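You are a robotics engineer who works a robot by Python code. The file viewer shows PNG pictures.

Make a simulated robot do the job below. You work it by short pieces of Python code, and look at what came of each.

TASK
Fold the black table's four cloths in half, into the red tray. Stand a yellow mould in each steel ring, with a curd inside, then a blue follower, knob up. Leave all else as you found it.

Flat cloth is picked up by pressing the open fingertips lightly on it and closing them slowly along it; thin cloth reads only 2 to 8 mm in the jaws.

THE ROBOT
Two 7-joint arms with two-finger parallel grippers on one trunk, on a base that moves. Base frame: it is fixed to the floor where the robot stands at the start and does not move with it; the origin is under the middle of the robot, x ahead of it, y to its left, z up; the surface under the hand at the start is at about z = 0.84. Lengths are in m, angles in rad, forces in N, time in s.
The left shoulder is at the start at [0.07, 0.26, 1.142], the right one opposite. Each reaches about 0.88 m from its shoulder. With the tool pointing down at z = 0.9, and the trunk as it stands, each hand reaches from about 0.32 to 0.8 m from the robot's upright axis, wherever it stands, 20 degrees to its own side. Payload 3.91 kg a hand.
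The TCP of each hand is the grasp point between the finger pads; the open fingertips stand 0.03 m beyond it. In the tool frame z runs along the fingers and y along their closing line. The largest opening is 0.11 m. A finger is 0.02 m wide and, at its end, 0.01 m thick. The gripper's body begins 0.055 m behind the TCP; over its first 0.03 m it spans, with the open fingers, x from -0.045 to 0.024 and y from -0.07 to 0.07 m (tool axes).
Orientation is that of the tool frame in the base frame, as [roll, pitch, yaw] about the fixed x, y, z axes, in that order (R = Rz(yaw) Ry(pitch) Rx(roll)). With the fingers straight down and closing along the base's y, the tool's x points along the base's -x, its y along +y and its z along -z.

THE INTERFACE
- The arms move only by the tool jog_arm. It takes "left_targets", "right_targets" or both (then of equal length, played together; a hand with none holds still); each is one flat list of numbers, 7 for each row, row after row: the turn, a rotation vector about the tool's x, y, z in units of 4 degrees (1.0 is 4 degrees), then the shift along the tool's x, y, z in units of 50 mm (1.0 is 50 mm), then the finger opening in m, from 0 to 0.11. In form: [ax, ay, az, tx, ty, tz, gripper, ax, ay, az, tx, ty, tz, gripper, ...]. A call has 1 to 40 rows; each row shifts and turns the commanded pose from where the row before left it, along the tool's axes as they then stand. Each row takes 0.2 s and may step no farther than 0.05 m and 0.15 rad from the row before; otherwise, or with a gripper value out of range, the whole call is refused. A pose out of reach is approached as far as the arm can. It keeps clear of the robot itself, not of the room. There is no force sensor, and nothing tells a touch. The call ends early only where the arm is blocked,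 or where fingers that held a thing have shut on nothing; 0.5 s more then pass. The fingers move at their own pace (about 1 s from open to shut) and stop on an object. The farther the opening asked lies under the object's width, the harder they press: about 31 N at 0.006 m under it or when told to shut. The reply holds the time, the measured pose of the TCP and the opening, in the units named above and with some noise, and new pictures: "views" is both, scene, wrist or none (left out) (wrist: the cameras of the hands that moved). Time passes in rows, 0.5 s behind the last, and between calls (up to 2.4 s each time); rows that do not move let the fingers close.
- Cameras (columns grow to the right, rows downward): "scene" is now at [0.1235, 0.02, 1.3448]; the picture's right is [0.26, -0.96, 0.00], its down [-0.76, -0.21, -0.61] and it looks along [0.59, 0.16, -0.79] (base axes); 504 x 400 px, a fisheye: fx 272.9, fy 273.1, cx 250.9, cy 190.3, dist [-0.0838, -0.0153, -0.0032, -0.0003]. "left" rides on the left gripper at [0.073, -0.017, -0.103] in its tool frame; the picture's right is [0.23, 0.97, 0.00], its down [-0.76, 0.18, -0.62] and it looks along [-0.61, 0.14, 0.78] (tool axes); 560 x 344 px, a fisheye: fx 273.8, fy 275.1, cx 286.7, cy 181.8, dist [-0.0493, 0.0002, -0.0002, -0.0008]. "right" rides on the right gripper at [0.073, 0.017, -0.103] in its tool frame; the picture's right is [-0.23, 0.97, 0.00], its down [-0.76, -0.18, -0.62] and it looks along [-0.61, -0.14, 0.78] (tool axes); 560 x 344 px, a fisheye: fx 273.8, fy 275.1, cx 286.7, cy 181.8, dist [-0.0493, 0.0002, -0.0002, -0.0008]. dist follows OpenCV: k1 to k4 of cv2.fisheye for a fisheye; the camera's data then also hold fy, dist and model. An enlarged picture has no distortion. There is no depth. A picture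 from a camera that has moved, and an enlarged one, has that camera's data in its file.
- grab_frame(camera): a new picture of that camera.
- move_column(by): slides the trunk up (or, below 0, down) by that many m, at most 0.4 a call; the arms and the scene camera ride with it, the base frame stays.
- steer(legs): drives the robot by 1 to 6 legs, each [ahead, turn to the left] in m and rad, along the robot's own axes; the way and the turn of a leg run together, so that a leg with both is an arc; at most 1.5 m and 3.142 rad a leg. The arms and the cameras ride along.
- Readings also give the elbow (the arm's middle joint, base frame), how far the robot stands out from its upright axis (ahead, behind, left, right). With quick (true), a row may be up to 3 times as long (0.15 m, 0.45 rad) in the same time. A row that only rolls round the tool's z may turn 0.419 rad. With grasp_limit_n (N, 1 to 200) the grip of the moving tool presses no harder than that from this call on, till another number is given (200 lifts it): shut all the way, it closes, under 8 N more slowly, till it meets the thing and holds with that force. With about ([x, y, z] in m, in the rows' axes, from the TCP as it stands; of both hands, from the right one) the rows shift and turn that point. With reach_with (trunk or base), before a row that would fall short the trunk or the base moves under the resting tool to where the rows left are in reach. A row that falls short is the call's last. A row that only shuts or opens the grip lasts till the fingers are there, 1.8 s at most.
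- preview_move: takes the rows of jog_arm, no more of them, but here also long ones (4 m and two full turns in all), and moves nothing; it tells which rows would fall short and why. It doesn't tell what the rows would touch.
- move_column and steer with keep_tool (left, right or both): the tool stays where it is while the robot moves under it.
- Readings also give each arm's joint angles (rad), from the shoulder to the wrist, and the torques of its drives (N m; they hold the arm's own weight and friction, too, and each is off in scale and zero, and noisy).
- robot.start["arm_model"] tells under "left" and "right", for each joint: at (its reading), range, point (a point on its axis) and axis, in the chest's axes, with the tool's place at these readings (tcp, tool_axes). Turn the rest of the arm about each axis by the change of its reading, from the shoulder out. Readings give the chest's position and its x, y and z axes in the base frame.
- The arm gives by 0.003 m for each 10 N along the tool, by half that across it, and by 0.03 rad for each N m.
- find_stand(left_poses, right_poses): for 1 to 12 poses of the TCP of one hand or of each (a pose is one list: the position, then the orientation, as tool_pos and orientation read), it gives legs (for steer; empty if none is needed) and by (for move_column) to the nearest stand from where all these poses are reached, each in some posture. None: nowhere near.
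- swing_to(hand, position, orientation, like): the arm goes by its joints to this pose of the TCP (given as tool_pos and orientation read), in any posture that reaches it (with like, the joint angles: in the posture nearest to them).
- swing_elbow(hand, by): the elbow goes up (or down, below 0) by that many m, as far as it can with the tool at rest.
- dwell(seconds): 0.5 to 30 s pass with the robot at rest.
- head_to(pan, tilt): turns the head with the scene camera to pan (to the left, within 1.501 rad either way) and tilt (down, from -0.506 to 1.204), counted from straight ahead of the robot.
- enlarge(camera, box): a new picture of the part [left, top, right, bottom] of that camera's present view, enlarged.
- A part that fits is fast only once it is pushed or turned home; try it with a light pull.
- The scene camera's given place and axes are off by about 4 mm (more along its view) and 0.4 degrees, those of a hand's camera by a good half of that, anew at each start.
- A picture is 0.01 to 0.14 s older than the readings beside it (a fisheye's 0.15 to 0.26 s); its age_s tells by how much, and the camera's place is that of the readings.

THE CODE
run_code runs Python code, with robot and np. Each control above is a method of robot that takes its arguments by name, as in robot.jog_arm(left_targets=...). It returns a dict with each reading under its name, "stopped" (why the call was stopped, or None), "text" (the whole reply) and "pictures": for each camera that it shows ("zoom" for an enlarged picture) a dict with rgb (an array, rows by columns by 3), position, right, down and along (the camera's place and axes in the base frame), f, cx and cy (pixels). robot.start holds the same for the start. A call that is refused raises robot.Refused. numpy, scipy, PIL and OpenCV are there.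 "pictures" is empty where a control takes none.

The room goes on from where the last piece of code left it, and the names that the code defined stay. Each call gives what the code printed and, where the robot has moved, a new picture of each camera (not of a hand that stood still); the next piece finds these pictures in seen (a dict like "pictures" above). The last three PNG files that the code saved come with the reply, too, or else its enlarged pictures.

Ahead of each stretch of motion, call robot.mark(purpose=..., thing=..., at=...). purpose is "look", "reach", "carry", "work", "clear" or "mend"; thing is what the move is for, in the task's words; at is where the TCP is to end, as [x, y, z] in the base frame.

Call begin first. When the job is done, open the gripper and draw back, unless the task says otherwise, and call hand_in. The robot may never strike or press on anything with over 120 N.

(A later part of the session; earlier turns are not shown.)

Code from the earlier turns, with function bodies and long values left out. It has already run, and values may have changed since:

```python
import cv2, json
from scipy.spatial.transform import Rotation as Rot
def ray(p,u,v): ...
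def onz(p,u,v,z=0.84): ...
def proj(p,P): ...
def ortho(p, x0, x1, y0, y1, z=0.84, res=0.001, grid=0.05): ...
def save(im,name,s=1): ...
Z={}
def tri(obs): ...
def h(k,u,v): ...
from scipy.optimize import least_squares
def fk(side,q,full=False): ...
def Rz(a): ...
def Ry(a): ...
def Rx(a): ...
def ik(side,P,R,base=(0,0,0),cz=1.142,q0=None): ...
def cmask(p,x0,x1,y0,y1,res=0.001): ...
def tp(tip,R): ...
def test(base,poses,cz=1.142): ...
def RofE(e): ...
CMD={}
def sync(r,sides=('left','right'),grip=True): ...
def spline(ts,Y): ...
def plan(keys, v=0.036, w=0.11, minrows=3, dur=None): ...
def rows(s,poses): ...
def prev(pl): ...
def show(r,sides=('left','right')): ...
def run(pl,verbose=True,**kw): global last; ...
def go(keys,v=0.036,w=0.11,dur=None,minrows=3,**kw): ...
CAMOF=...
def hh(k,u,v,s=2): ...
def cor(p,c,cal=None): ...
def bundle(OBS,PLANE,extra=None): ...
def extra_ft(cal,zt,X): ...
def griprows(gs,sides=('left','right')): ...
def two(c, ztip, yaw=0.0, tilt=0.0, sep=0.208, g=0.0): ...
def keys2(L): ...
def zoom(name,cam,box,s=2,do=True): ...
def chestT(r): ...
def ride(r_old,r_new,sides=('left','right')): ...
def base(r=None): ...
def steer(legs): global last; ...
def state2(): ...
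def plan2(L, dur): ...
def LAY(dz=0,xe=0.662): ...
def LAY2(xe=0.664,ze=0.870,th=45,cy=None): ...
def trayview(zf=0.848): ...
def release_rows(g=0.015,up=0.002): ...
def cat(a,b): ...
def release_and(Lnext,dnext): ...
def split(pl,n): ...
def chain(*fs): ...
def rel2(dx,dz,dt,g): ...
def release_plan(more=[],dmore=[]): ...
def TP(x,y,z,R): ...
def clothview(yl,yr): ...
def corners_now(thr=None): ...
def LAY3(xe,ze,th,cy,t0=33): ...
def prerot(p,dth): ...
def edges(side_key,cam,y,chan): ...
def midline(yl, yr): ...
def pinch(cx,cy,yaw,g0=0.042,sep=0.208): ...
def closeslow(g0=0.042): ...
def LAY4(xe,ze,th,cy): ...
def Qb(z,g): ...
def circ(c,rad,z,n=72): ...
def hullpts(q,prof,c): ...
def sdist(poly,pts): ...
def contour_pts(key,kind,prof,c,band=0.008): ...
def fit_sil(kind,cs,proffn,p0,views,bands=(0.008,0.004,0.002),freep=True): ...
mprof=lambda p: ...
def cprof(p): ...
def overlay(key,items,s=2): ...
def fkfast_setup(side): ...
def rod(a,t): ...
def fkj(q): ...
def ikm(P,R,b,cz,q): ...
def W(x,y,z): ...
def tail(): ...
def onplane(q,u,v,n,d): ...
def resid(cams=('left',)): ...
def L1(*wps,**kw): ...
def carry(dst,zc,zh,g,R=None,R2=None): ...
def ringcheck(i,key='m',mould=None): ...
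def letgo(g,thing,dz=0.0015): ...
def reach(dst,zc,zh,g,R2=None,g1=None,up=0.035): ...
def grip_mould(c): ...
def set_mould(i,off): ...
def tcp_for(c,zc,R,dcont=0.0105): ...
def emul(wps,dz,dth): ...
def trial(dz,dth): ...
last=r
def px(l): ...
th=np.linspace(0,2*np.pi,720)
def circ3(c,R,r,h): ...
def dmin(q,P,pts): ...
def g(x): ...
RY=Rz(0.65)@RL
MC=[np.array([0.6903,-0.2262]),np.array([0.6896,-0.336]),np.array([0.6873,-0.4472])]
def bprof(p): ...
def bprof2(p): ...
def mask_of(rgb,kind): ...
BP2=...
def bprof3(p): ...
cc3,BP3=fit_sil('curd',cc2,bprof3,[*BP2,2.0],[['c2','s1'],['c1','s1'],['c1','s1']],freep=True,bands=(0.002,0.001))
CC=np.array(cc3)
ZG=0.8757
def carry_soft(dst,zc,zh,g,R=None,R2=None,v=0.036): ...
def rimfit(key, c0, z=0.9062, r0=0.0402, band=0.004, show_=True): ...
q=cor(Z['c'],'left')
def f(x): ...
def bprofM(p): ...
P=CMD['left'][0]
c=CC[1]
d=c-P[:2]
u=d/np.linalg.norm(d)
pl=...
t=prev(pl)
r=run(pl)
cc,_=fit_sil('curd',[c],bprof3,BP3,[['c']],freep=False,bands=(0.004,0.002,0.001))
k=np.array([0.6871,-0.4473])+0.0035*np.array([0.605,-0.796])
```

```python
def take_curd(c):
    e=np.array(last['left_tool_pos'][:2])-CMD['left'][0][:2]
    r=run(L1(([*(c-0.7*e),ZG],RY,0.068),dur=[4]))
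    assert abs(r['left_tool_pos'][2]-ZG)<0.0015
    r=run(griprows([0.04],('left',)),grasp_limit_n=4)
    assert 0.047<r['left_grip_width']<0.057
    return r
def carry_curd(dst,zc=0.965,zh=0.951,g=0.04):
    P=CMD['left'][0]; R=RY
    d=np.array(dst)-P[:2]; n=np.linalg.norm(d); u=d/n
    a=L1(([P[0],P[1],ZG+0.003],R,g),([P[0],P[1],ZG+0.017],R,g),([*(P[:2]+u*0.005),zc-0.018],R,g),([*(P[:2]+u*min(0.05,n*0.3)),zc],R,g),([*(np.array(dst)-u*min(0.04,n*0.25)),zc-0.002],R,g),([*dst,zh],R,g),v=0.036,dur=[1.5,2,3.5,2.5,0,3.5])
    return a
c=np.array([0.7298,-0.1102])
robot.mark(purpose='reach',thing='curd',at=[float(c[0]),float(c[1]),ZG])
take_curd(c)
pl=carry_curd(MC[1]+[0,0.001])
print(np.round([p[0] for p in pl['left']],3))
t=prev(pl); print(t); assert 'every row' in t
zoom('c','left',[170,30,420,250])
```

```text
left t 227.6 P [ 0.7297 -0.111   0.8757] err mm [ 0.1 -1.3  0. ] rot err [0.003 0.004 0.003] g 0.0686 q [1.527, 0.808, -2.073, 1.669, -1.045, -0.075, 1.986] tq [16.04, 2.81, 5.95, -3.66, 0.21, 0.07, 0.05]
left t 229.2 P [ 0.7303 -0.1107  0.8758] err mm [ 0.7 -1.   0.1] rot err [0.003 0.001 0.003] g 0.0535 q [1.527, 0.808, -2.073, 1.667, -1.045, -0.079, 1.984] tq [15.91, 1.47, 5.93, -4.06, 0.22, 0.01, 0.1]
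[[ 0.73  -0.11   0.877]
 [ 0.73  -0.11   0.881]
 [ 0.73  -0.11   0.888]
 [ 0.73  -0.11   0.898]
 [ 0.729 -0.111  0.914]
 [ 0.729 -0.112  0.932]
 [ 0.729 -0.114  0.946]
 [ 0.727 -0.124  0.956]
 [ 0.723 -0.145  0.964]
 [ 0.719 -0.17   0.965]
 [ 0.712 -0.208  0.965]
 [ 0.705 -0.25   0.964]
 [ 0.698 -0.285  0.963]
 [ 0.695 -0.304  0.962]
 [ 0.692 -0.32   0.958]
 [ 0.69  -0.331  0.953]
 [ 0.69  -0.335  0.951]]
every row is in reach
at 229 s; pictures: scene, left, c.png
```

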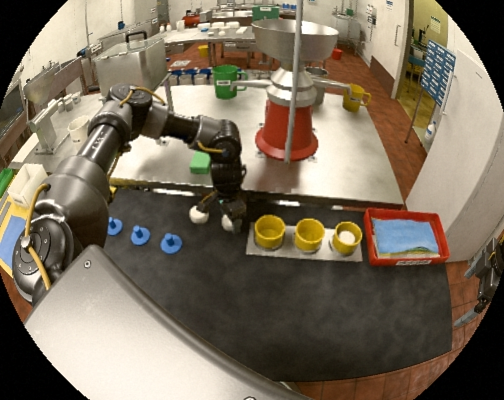

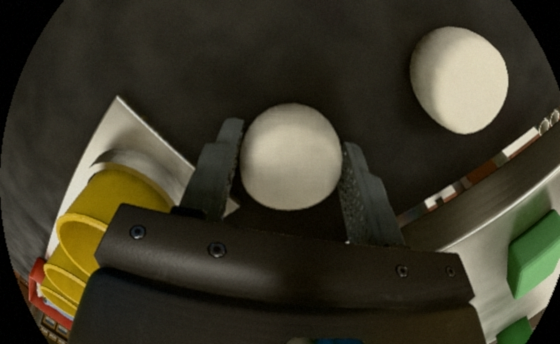

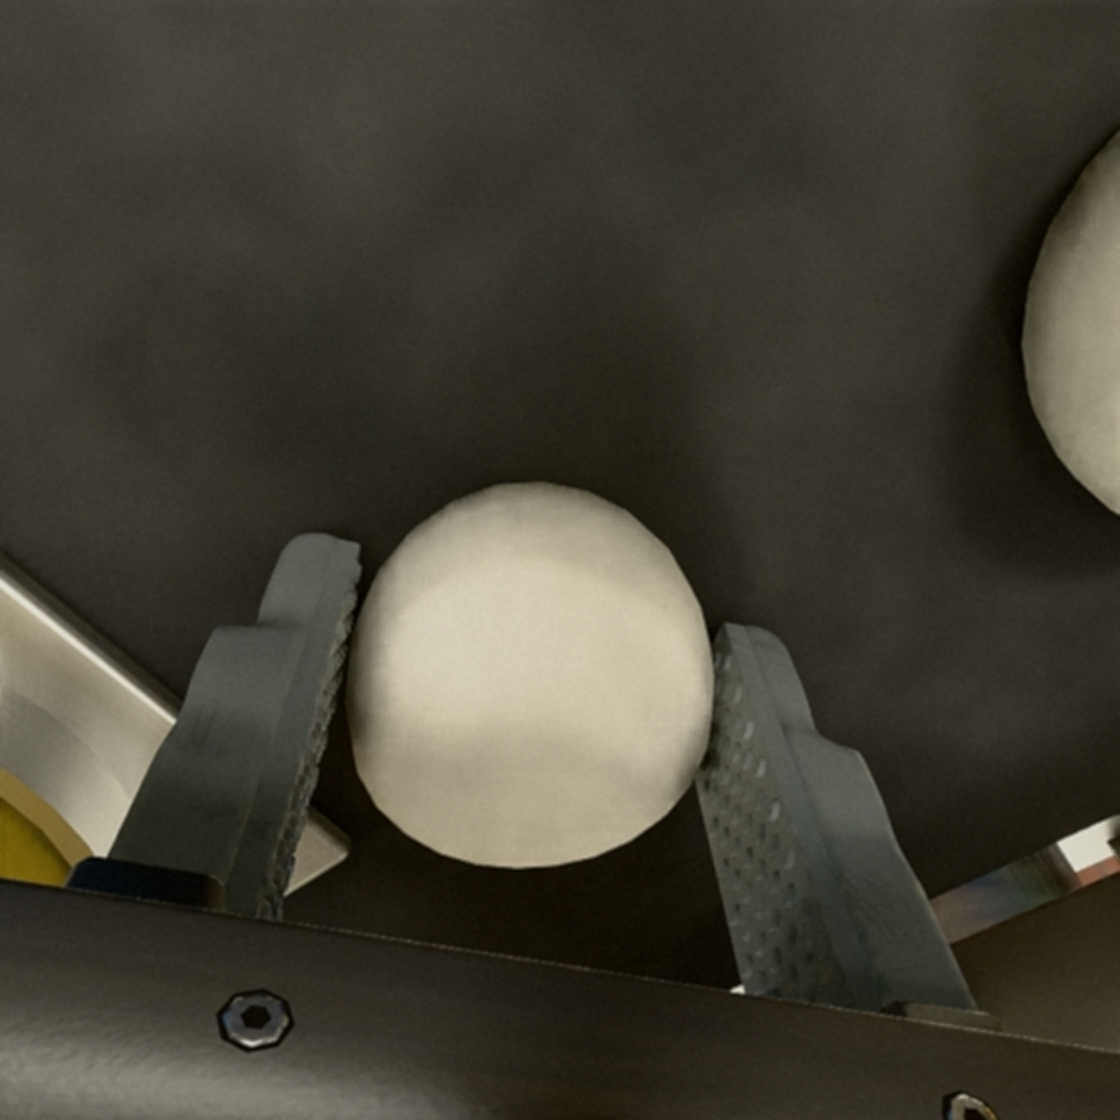

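```python
off=-0.002*RY[:2,0]
pl=carry_curd(MC[1]-off+[-0.0003,0.0012])
robot.mark(purpose='carry',thing='curd',at=[float(MC[1][0]),float(MC[1][1]),0.938])
r=run(pl)
zoom('c','left',[170,30,420,250],do=False); zoom('s1','scene',[265,205,355,270])
m=rimfit('c',MC[1]); m2=rimfit('s1',MC[1],show_=False)
def curd_in_hand(key):
    q=cor(Z[key],'left'); Pn=np.array(last['left_tool_pos']); Rn=Rot.from_euler('xyz',last['left_orientation']).as_matrix()
    from scipy.spatial import ConvexHull
    hsv=cv2.cvtColor(Z[key]['rgb'],cv2.COLOR_RGB2HSV); m_=((hsv[...,1]<110)&(hsv[...,2]>75)).astype(np.uint8)
    cs,_=cv2.findContours(m_,cv2.RETR_LIST,cv2.CHAIN_APPROX_NONE); pts=np.vstack([k[:,0] for k in cs if len(k)>30]).astype(float)
    def H(x):
        Pts=np.vstack([np.stack([r_*np.cos(th[::8]),(r_*x[3]/0.0288)*np.sin(th[::8]),np.full(90,-(z_-0.8536))],1) for r_,z_ in bprof3(BP3)])
        uv=proj(q,Pn+(Pts+x[:3])@Rn.T); return uv[ConvexHull(uv).vertices]
    x=np.array([-0.001,0,0.022,0.025])
    for band in (12,5,2.5):
        p_=pts[np.abs(sdist(H(x),pts))<band][::2]
        s=least_squares(lambda x: np.r_[sdist(H(x),p_)+0.5,(x[2]-0.022)*3000],x,x_scale=0.001,diff_step=None,loss='soft_l1',f_scale=1); x=s.x
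    print('in hand',x.round(4),len(p_),'centre',(Pn+Rn@x[:3]).round(4)); return Pn+Rn@x[:3]
k=curd_in_hand('c')
```

```text
STOPPED stopped in row 9 (left hand): the held thing left the tool; the commanded pose is now the measured one
left t 231.2 P [ 0.7248 -0.1379  0.9604] err mm [ 36.7 195.3   9.4] rot err [ 0.004 -0.002  0.003] g 0.0406 q [1.689, 0.796, -2.021, 1.792, -1.199, 0.0, 2.117] tq [16.25, 0.61, 6.67, -4.41, -0.02, 0.2, 0.14]
time_s: 231.2
left_tool_pos: [0.7248, -0.1379, 0.9604]
left_orientation: [3.138, -0.002, 2.224]
left_grip_width: 0.0406
left_joint angles: [1.689, 0.796, -2.021, 1.792, -1.199, 0.0, 2.117]
left_joint torques: [16.25, 0.61, 6.67, -4.41, -0.02, 0.2, 0.14]
left_elbow: [0.67, 0.074, 1.3129]
right_tool_pos: [0.3731, -0.6303, 1.1415]
right_orientation: [3.135, -0.007, -2.061]
right_grip_width: 0.1098
right_joint angles: [2.204, 0.641, -2.026, 2.255, -1.222, 0.358, 1.564]
right_joint torques: [16.5, -4.83, 5.36, -2.19, -0.17, 0.13, -0.44]
right_elbow: [0.198, -0.78, 1.47]
left joints allow a turn about the tool's z of: [5.236, -0.873]
trunk travel left (down, up): [-0.802, 0.138]
robot x, y, heading: [0.1167, -0.2151, -0.485]
stands out: [0.56, 0.28, 0.59, 0.54]
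chest position: [0.1181, -0.2137, 1.292]
chest axes: [[0.8841, -0.4672, -0.0005], [0.4672, 0.8841, 0.0007], [0.0001, -0.0009, 1.0]]
head pan, tilt: [0.6, 0.798]
stopped in row 9 (left hand): the held thing left the tool; the commanded pose is now the measured one
Traceback (most recent call last):
  File "code104", line 4, in <module>
    r=run(pl)
  File "code10", line 60, in run
    if r['stopped']: print(r['text']); raise RuntimeError('stopped')
                                       ^^^^^^^^^^^^^^^^^^^^^^^^^^^^^
RuntimeError: stopped
at 231 s; pictures: scene, left
```

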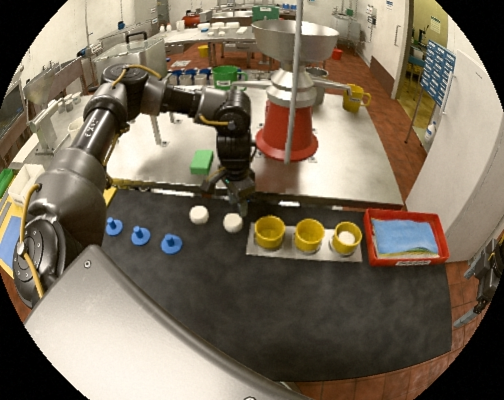

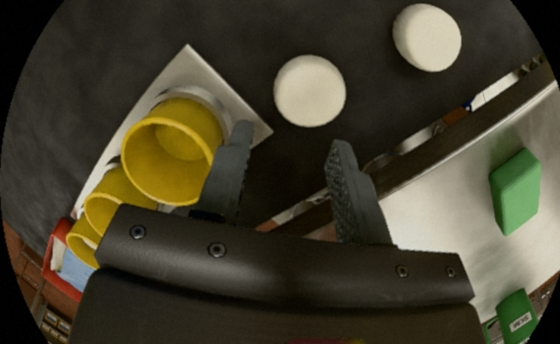

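```python
sync(last,grip=True)
Z['cg2']=Z['c']; CAMOF['cg2']='left'
zoom('c1','left',[255,35,365,145]); zoom('c2','left',[380,0,475,85],do=False); zoom('s1','scene',[180,195,260,250])
cc,BP4=fit_sil('curd',[CC[0],[0.731,-0.113]],bprof3,BP3,[['c2','s1'],['c1','s1']],freep=False,bands=(0.005,0.002,0.001))
cc_,BP4=fit_sil('curd',[cc[1]],bprof2,BP2,[['c1','s1']],freep=True,bands=(0.002,0.001))
cc0,BP0=fit_sil('curd',[cc[0]],bprof2,BP2,[['c2','s1']],freep=True,bands=(0.002,0.001))
save(overlay('c1',[(cc[1],r_,z_) for r_,z_ in bprof3(BP3)[::6]]),'a.png',1)
```

```text
curd centres [[0.7472, -0.0111], [0.7321, -0.1166]] par [0.0288 0.8664 0.002  1.9408] rms 0.0004
curd centres [[0.7314, -0.1168]] par [0.0288 0.8694 0.0029] rms 0.0004
curd centres [[0.747, -0.0115]] par [0.029  0.8675 0.0021] rms 0.0003
at 231 s; pictures: c1.png, s1.png, a.png
```

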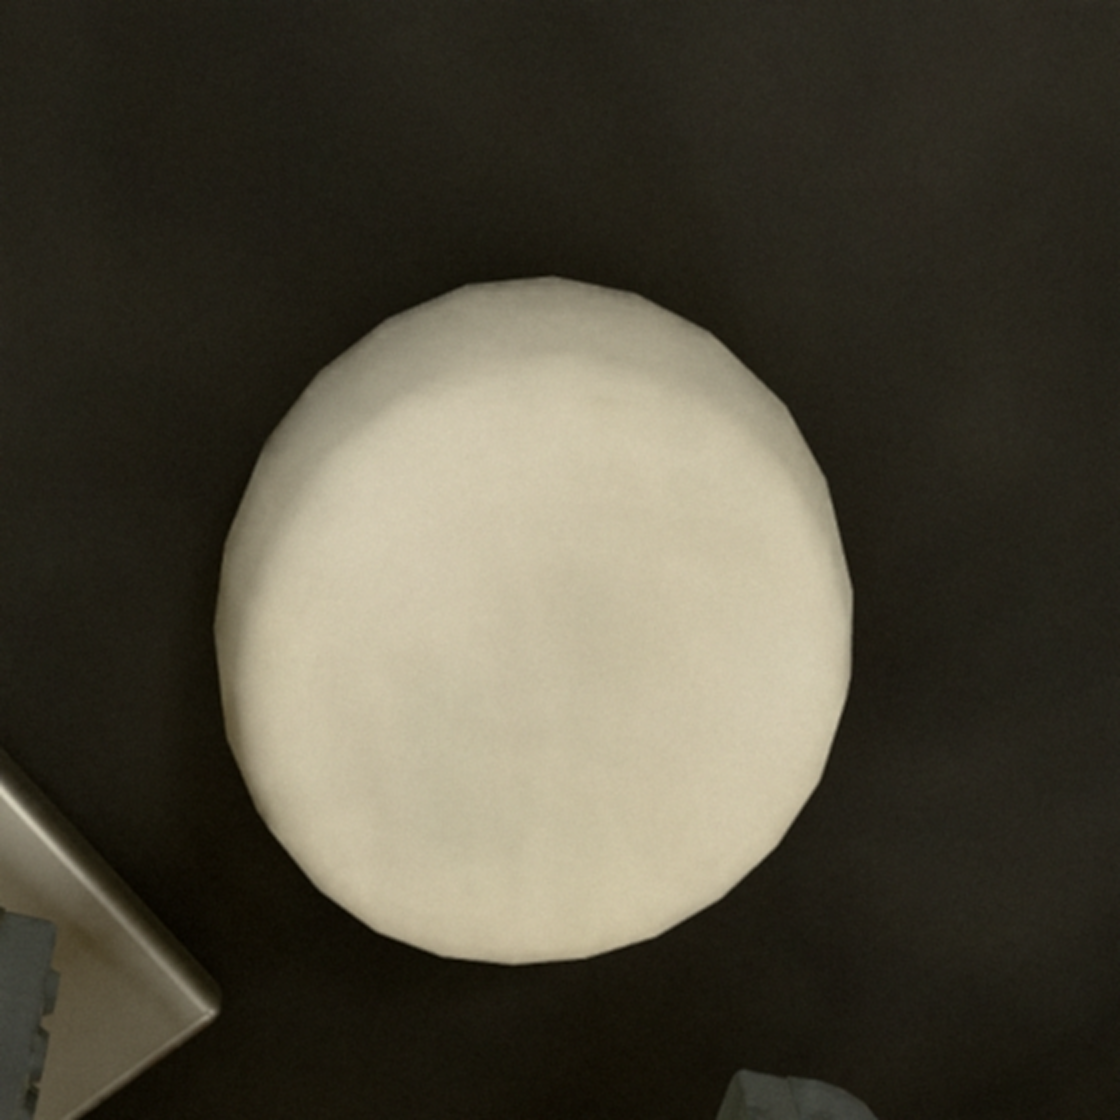

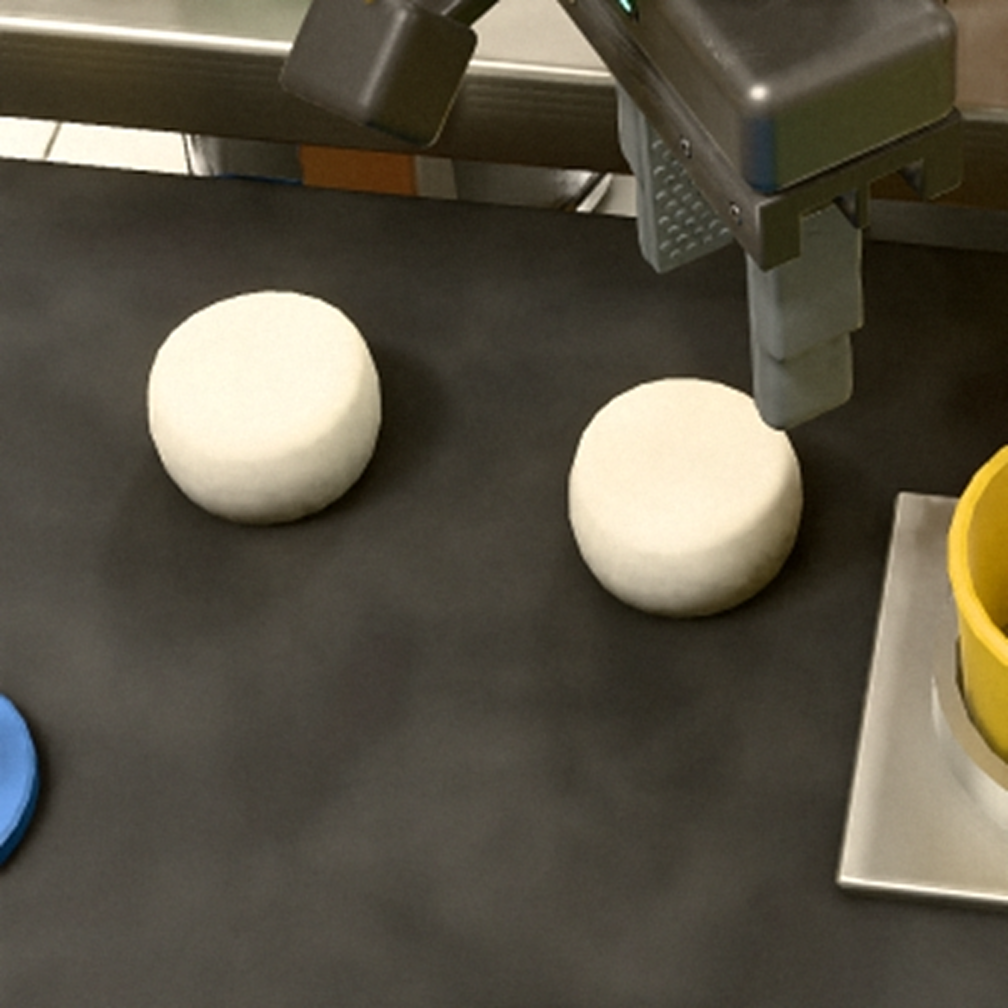

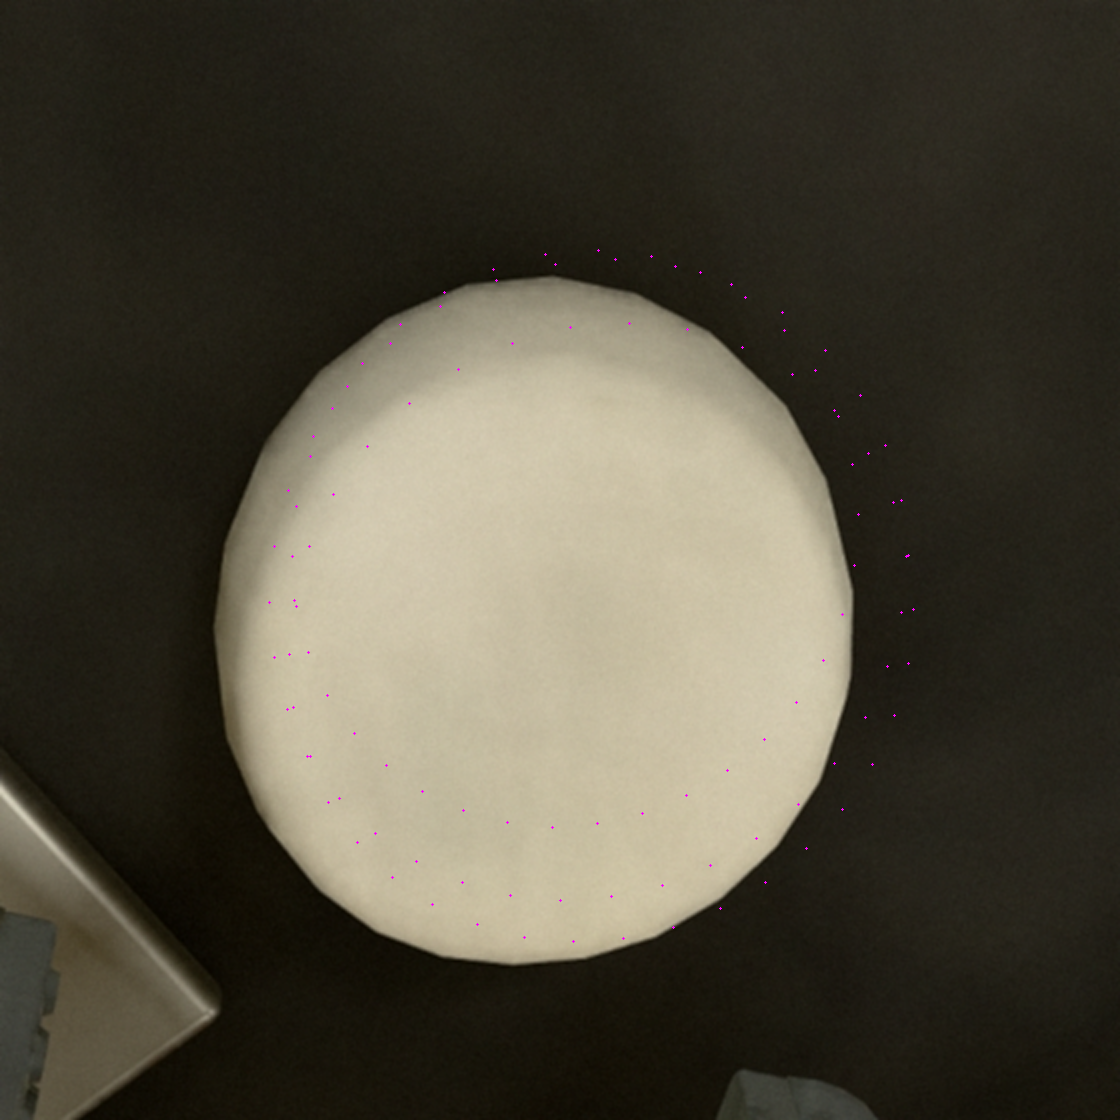

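```python
print('old',Z['c1']['position'],Z['s1']['position'],Z['c1'].get('age_s'),Z['c2']['position'])
zoom('c1','left',[255,35,365,145],do=False); zoom('c2','left',[380,0,475,85],do=False); zoom('s1','scene',[180,195,260,250],do=False)
print('new',Z['c1']['position'],Z['s1']['position'])
print('expected cam',CMD['left'][0]+CMD['left'][1]@np.array([0.073,-0.017,-0.103]))
a,_=fit_sil('curd',[CC[0],[0.731,-0.116]],bprof3,BP3,[['s1'],['s1']],freep=False,bands=(0.008,0.005,0.002,0.001))
b,_=fit_sil('curd',[CC[0],[0.731,-0.116]],bprof3,BP3,[['c2'],['c1']],freep=False,bands=(0.012,0.008,0.005,0.002,0.001))
save(overlay('c1',[(b[1],r_,z_) for r_,z_ in bprof3(BP3)[::6]]),'a.png',1)
save(overlay('s1',[(k,r_,z_) for k in a for r_,z_ in bprof3(BP3)[::6]]),'b.png',1)
save(overlay('c2',[(b[0],r_,z_) for r_,z_ in bprof3(BP3)[::6]]),'o.png',1)
```

```text
old [ 0.6667 -0.091   1.064 ] [ 0.2434 -0.2279  1.5035] 0.205 [ 0.6667 -0.091   1.064 ]
new [ 0.6667 -0.091   1.064 ] [ 0.2434 -0.2279  1.5035]
expected cam [ 0.66676647 -0.09064762  1.06348405]
curd centres [[0.7483, -0.0068], [0.7325, -0.1166]] par [0.0288 0.8664 0.002  1.9408] rms 0.0003
curd centres [[0.7472, -0.0111], [0.7308, -0.1221]] par [0.0288 0.8664 0.002  1.9408] rms 0.0003
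at 231 s; pictures: a.png, b.png, o.png
```

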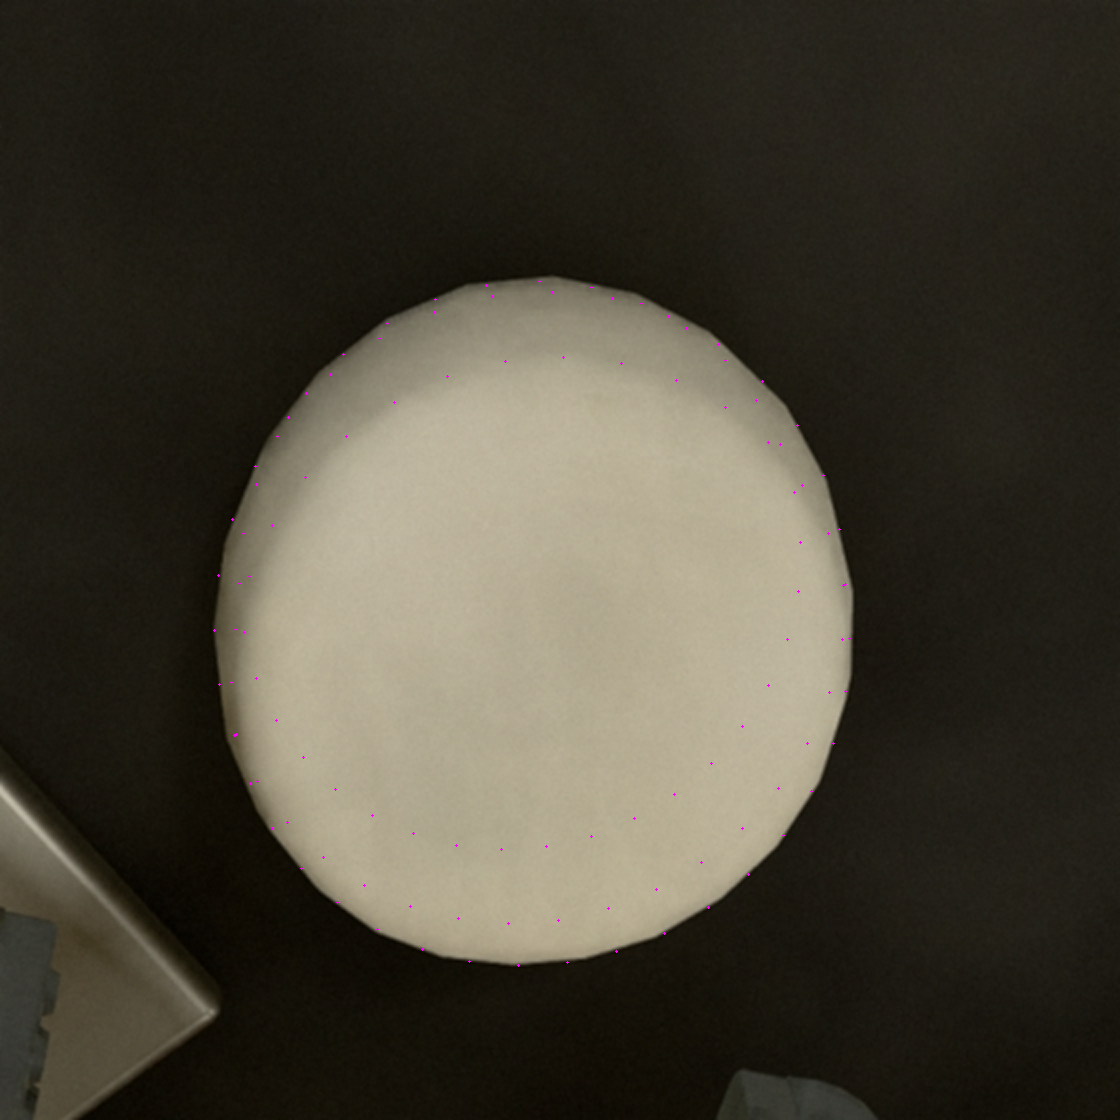

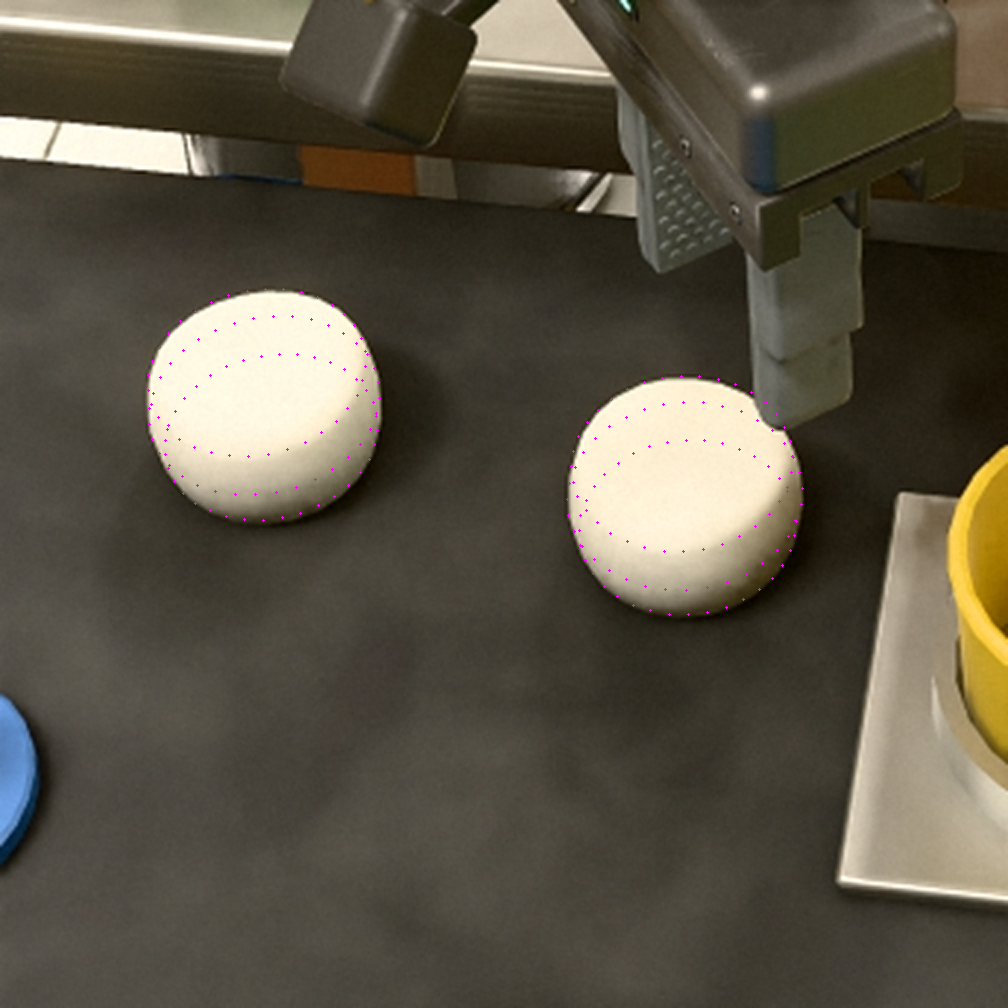

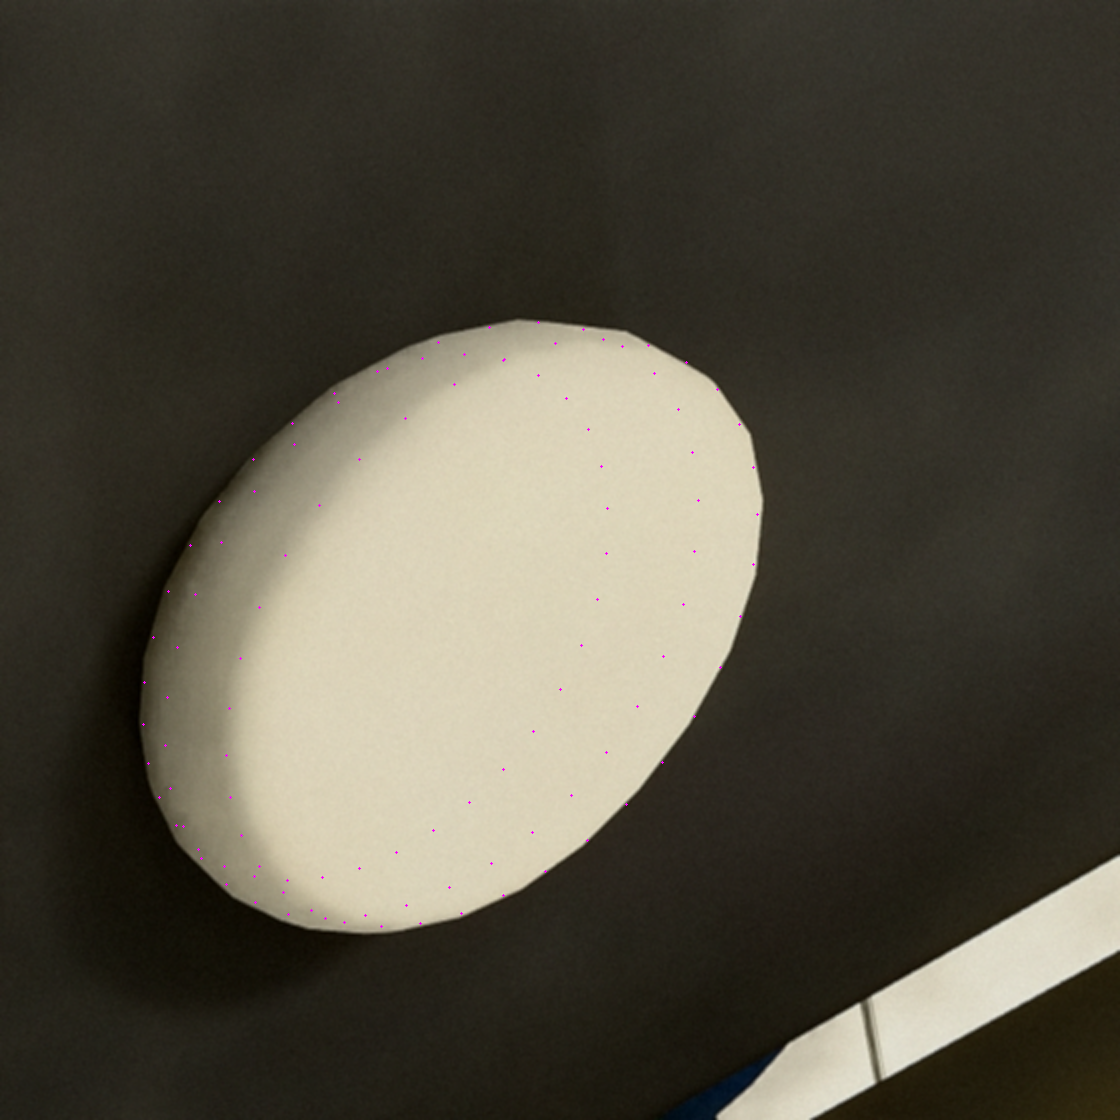

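```python
c=np.array([0.7322,-0.1158])
pl=L1(([c[0]-0.001,c[1]-0.003,0.93],RY,0.07),([*(c+[-0.0003,0.0008]),0.904],RY,0.07),([*(c+[-0.0003,0.0008]),0.9035],RY,0.07),dur=[2,2.5,1])
print(np.round([p[0] for p in pl['left']],4))
t=prev(pl); print(t); assert 'every row' in t
robot.mark(purpose='mend',thing='curd',at=[float(c[0]),float(c[1]),0.873])
r=run(pl)
zoom('c','left',[170,30,420,250],do=False)
cc,_=fit_sil('curd',[c],bprof3,BP3,[['c']],freep=False,bands=(0.006,0.004,0.002,0.001))
save(overlay('c',[(cc[0],r_,z_) for r_,z_ in bprof3(BP3)[::6]]),'a.png',1)
```

```text
[[ 0.7275 -0.1302  0.9499]
 [ 0.731  -0.1196  0.9323]
 [ 0.7315 -0.117   0.9199]
 [ 0.7318 -0.1155  0.9088]
 [ 0.7319 -0.115   0.9039]
 [ 0.7319 -0.115   0.9035]]
every row is in reach
left t 232.7 P [ 0.7317 -0.1142  0.9036] err mm [-0.2  0.8  0.1] rot err [ 0.004 -0.002  0.001] g 0.0703 q [1.569, 0.82, -2.042, 1.705, -1.105, -0.063, 2.007] tq [15.94, 2.42, 6.2, -4.1, 0.14, 0.12, 0.08]
curd centres [[0.7317, -0.1175]] par [0.0288 0.8664 0.002  1.9408] rms 0.0003
at 233 s; pictures: scene, left, a.png
```

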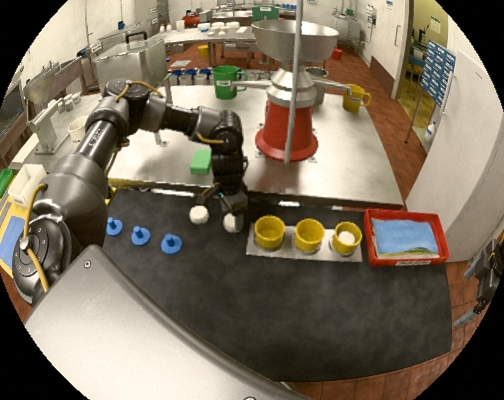

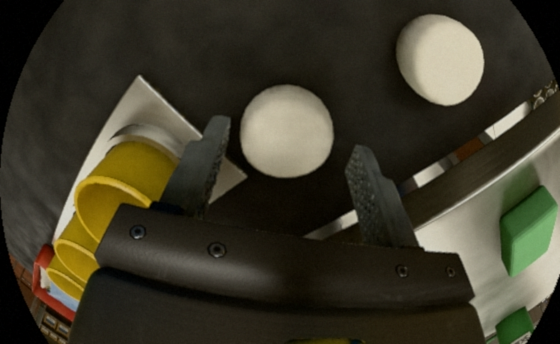

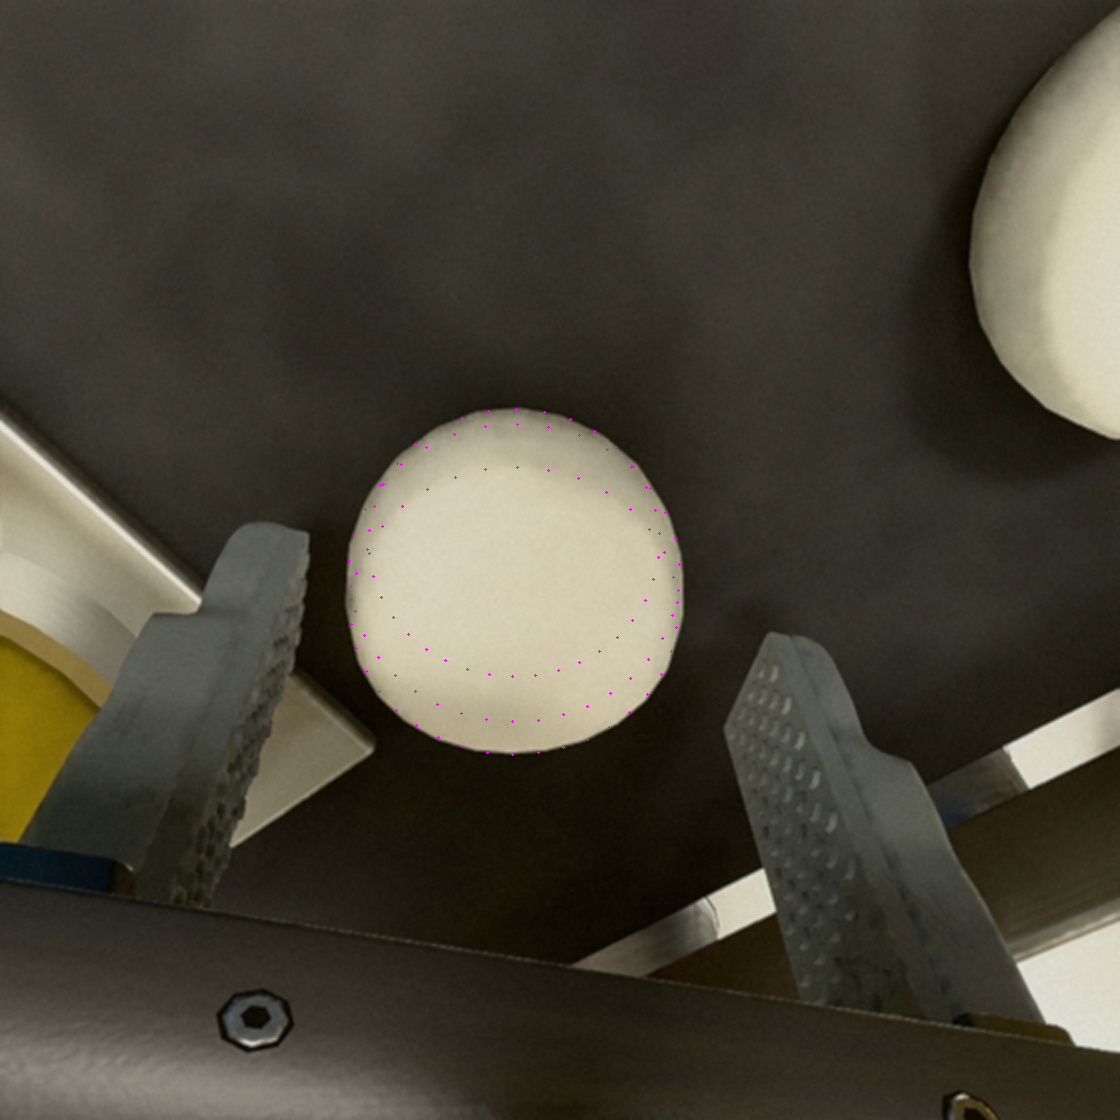

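```python
q=cor(Z['c'],'left'); print(onz(q,px([(375,745)])[0],0.8465),onz(q,px([(2,412)])[0],0.8465))
ZG=0.8734
c=cc[0]
r=run(L1(([*(c+[0,-0.0003]),ZG],RY,0.069),dur=[4]))
assert abs(r['left_tool_pos'][2]-ZG)<0.001
r=run(griprows([0.04],('left',)),grasp_limit_n=4)
r=robot.dwell(seconds=0.8); last=r; print(r['left_grip_width'],r['time_s'])
zoom('c','left',[170,30,420,250])
```

```text
Traceback (most recent call last):
  File "code108", line 1, in <module>
    q=cor(Z['c'],'left'); print(onz(q,px([(375,745)])[0],0.8465),onz(q,px([(2,412)])[0],0.8465))
                                ~~~^^^^^^^^^^^^^^^^^^^^^^^^^^^^^
  File "code2", line 19, in onz
    d=ray(p,u,v); o=np.array(p['position']); return o+d*(z-o[2])/d[2]
  File "code2", line 16, in ray
    d=np.array([x,y,1.]); d/=np.linalg.norm(d)
ValueError: setting an array element with a sequence. The requested array has an inhomogeneous shape after 1 dimensions. The detected shape was (3,) + inhomogeneous part.
at 233 s; pictures: none, as the robot has not moved
```

```python
q=cor(Z['c'],'left'); e1=onz(q,*px([(375,745)])[0],0.8465); print(e1,onz(q,*px([(2,412)])[0],0.8465))
assert e1[1]<-0.158
ZG=0.8734
c=cc[0]
r=run(L1(([*(c+[0,-0.0003]),ZG],RY,0.069),dur=[4]))
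assert abs(r['left_tool_pos'][2]-ZG)<0.001
r=run(griprows([0.04],('left',)),grasp_limit_n=4)
r=robot.dwell(seconds=0.8); last=r; print(r['left_grip_width'],r['time_s'])
zoom('c','left',[170,30,420,250])
```

```text
[ 0.74456761 -0.16513941  0.8465    ] [ 0.65715554 -0.16424788  0.8465    ]
left t 233.9 P [ 0.7321 -0.117   0.8729] err mm [ 0.4  0.8 -0.5] rot err [ 0.004 -0.002  0.001] g 0.0703 q [1.499, 0.794, -2.044, 1.644, -1.054, -0.087, 1.976] tq [16.46, 2.24, 6.05, -3.75, 0.15, 0.03, 0.09]
left t 236.2 P [ 0.732  -0.1172  0.8735] err mm [0.3 0.6 0.1] rot err [-0.003  0.     0.001] g 0.0524 q [1.525, 0.792, -2.082, 1.653, -1.028, -0.075, 1.986] tq [16.22, 1.95, 5.53, -3.65, 0.19, 0.02, 0.09]
0.0498 237.0
at 237 s; pictures: scene, left, c.png
```

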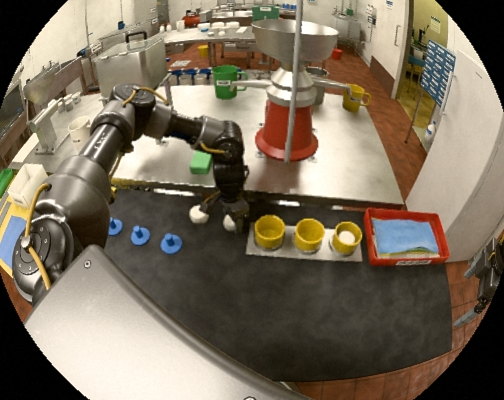

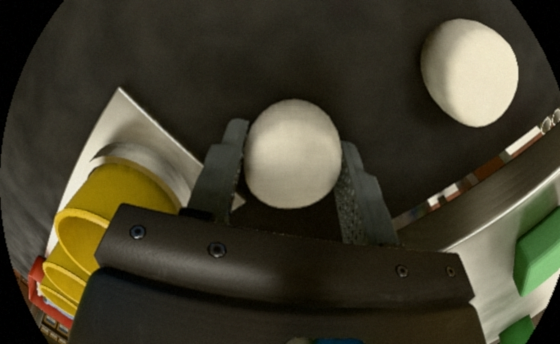

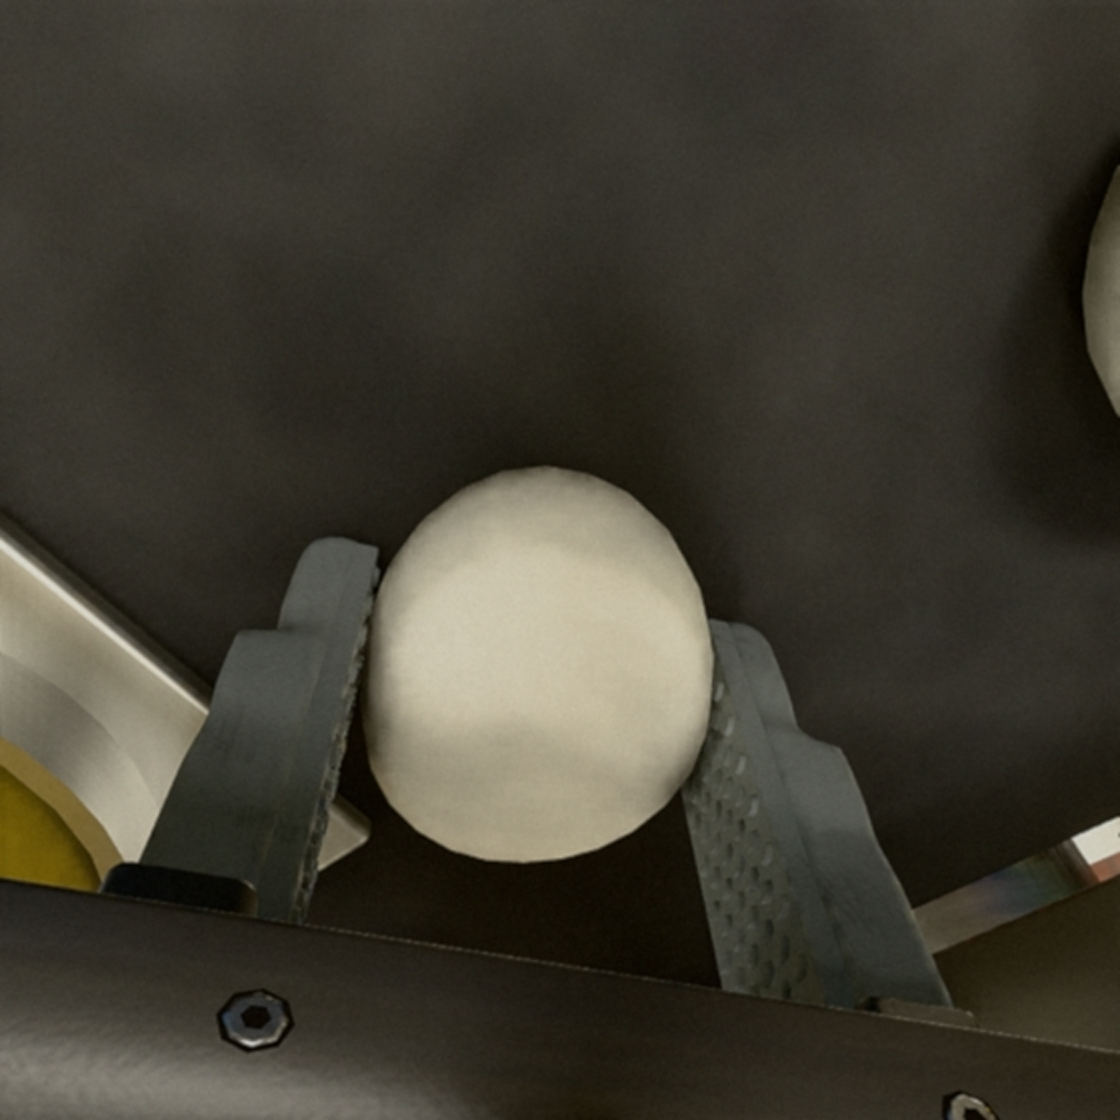

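```python
def curd_in_hand(key):
    q=cor(Z[key],'left'); Pn=np.array(last['left_tool_pos']); Rn=Rot.from_euler('xyz',last['left_orientation']).as_matrix()
    from scipy.spatial import ConvexHull
    hsv=cv2.cvtColor(Z[key]['rgb'],cv2.COLOR_RGB2HSV); m_=((hsv[...,1]<110)&(hsv[...,2]>75)).astype(np.uint8)
    cs,_=cv2.findContours(m_,cv2.RETR_LIST,cv2.CHAIN_APPROX_NONE); pts=np.vstack([k[:,0] for k in cs if len(k)>30]).astype(float)
    def H(x):
        Pts=np.vstack([np.stack([r_*np.cos(th[::8]),(r_*x[3]/0.0288)*np.sin(th[::8]),np.full(90,-(z_-0.8536))],1) for r_,z_ in bprof3(BP3)])
        uv=proj(q,Pn+(Pts+x[:3])@Rn.T); return uv[ConvexHull(uv).vertices]
    x=np.array([0.0,0,0.020,0.025])
    for band in (12,5,2.5):
        p_=pts[np.abs(sdist(H(x),pts))<band][::2]
        s=least_squares(lambda x: np.r_[sdist(H(x),p_)+0.5,(x[2]-0.020)*1000],x,x_scale=0.001,diff_step=None,loss='soft_l1',f_scale=1); x=s.x
    print('in hand',x.round(4),len(p_),'centre',(Pn+Rn@x[:3]).round(4)); return x
x0=curd_in_hand('c')
P=CMD['left'][0]
robot.mark(purpose='carry',thing='curd',at=[float(MC[1][0]),float(MC[1][1]),0.938])
r=run(L1(([P[0],P[1],ZG+0.003],RY,0.04),([P[0],P[1],ZG+0.018],RY,0.04),dur=[1,2]))
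zoom('c','left',[170,30,420,250])
x1=curd_in_hand('c')
```

```text
in hand [-0.0003  0.0002  0.0196  0.0258] 258 centre [ 0.7323 -0.1175  0.854 ]
left t 238.1 P [ 0.7314 -0.1164  0.8917] err mm [-0.3  1.4  0.3] rot err [-0.003  0.     0.001] g 0.0498 q [1.56, 0.808, -2.068, 1.691, -1.068, -0.065, 2.004] tq [16.96, 1.46, 6.68, -4.07, 0.11, 0.26, 0.1]
in hand [-0.0001 -0.0001  0.0196  0.0261] 248 centre [ 0.7314 -0.1166  0.8721]
at 238 s; pictures: scene, left, c.png
```

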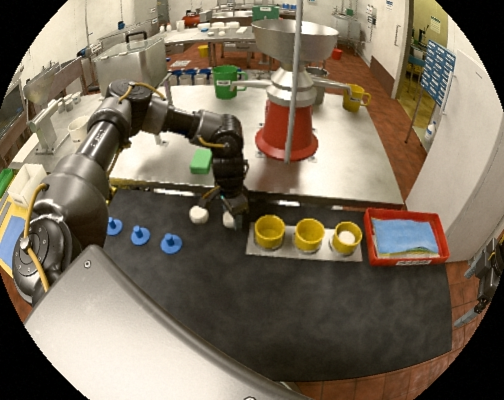

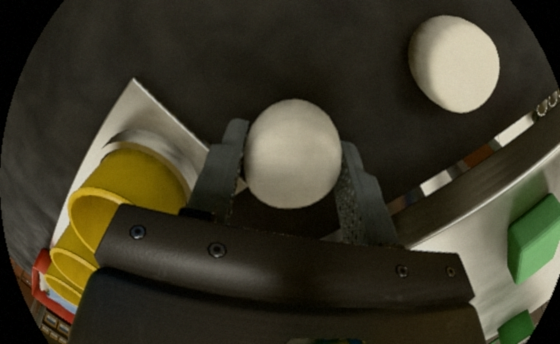

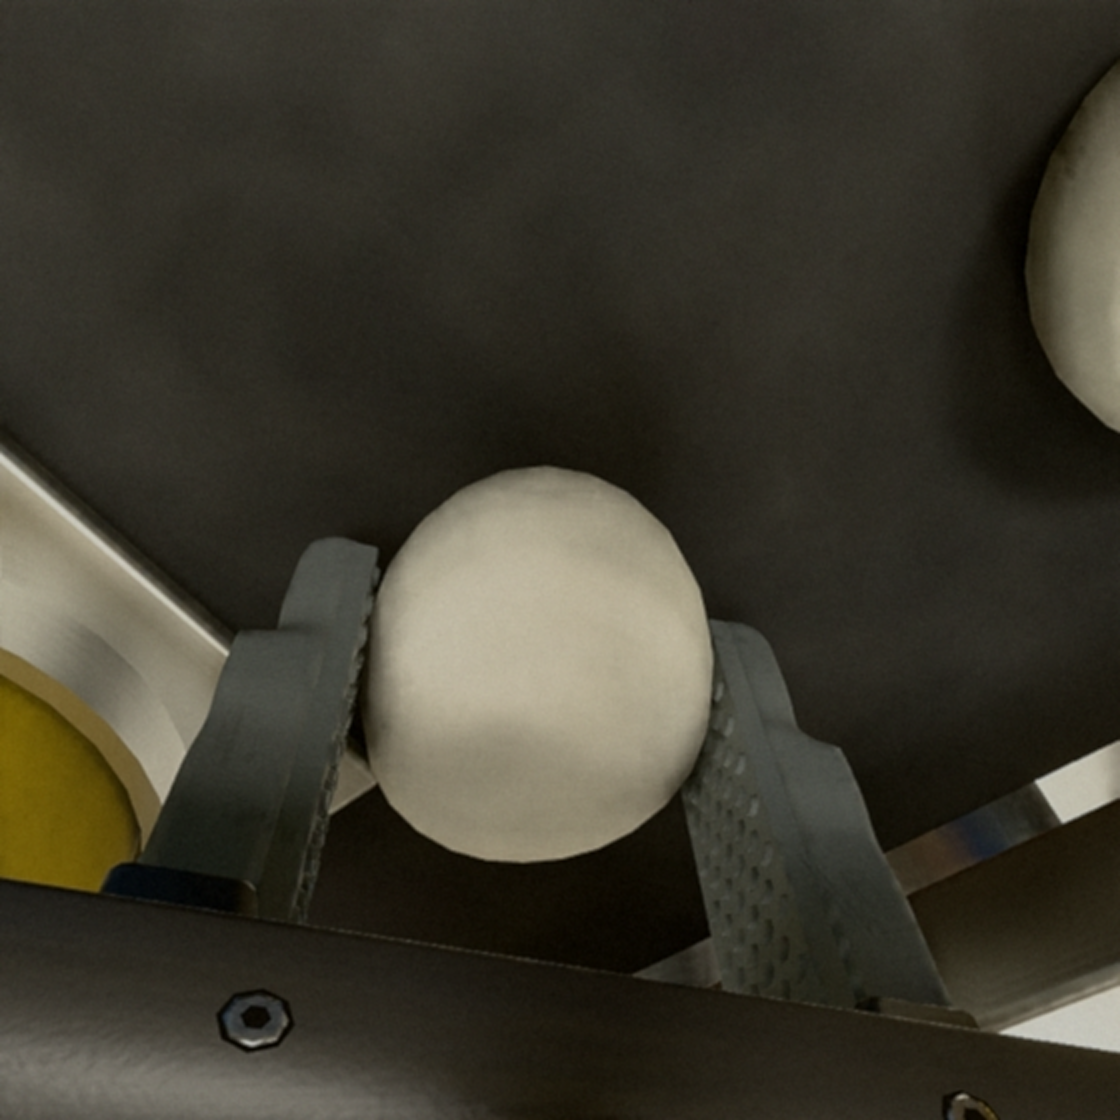

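```python
def to_mouth(i,pre=False):
    P=CMD['left'][0]; R=RY; g=0.04; dst=MC[i]+[0,0.0008]; zc=0.96
    d=dst-P[:2]; n=np.linalg.norm(d); u=d/n
    w=[([*(P[:2]+u*0.005),zc-0.016],R,g),([*(P[:2]+u*min(0.05,n*0.3)),zc],R,g),([*(dst-u*0.04),zc-0.002],R,g),([*(dst-u*0.003),0.946],R,g),([*dst,0.9382],R,g)]
    dur=[3.5,2.5,0,2.5,2.5]
    if pre: w=[([P[0],P[1],ZG+0.012],R,g)]+w; dur=[2]+dur
    return L1(*w,v=0.036,dur=dur)
pl=to_mouth(1)
print(np.round([p[0] for p in pl['left']],4))
t=prev(pl); print(t); assert 'every row' in t
r=run(pl)
zoom('c','left',[170,30,420,250],do=False); zoom('s1','scene',[265,205,355,270])
m=rimfit('c',MC[1]); m2=rimfit('s1',MC[1],show_=False); x1=curd_in_hand('c')
```

```text
[[ 0.7317 -0.1182  0.8997]
 [ 0.7314 -0.1194  0.918 ]
 [ 0.7311 -0.1213  0.9368]
 [ 0.7303 -0.1254  0.9476]
 [ 0.7272 -0.1412  0.9557]
 [ 0.7229 -0.1637  0.9599]
 [ 0.7172 -0.1927  0.9599]
 [ 0.7095 -0.2323  0.9595]
 [ 0.702  -0.2713  0.9588]
 [ 0.6968 -0.2983  0.9578]
 [ 0.6931 -0.3171  0.9538]
 [ 0.6906 -0.33    0.948 ]
 [ 0.69   -0.3333  0.9438]
 [ 0.6897 -0.3347  0.94  ]
 [ 0.6896 -0.3352  0.9382]]
every row is in reach
left t 241.4 P [ 0.69   -0.3347  0.9383] err mm [0.4 0.5 0.1] rot err [-0.001 -0.002  0.003] g 0.0498 q [1.587, 0.297, -1.95, 1.457, -1.199, 0.054, 2.307] tq [20.95, 1.92, 6.66, -4.41, 0.19, -0.02, 0.07]
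rim c [ 0.689  -0.3367  0.041 ] 40 85 rms 0.00059
rim s1 [ 0.6885 -0.3372  0.0411] 51 68 rms 0.00029
in hand [-0.0002  0.0005  0.0194  0.0254] 227 centre [ 0.6905 -0.3346  0.9189]
at 241 s; pictures: scene, left, s1.png, a.png
```

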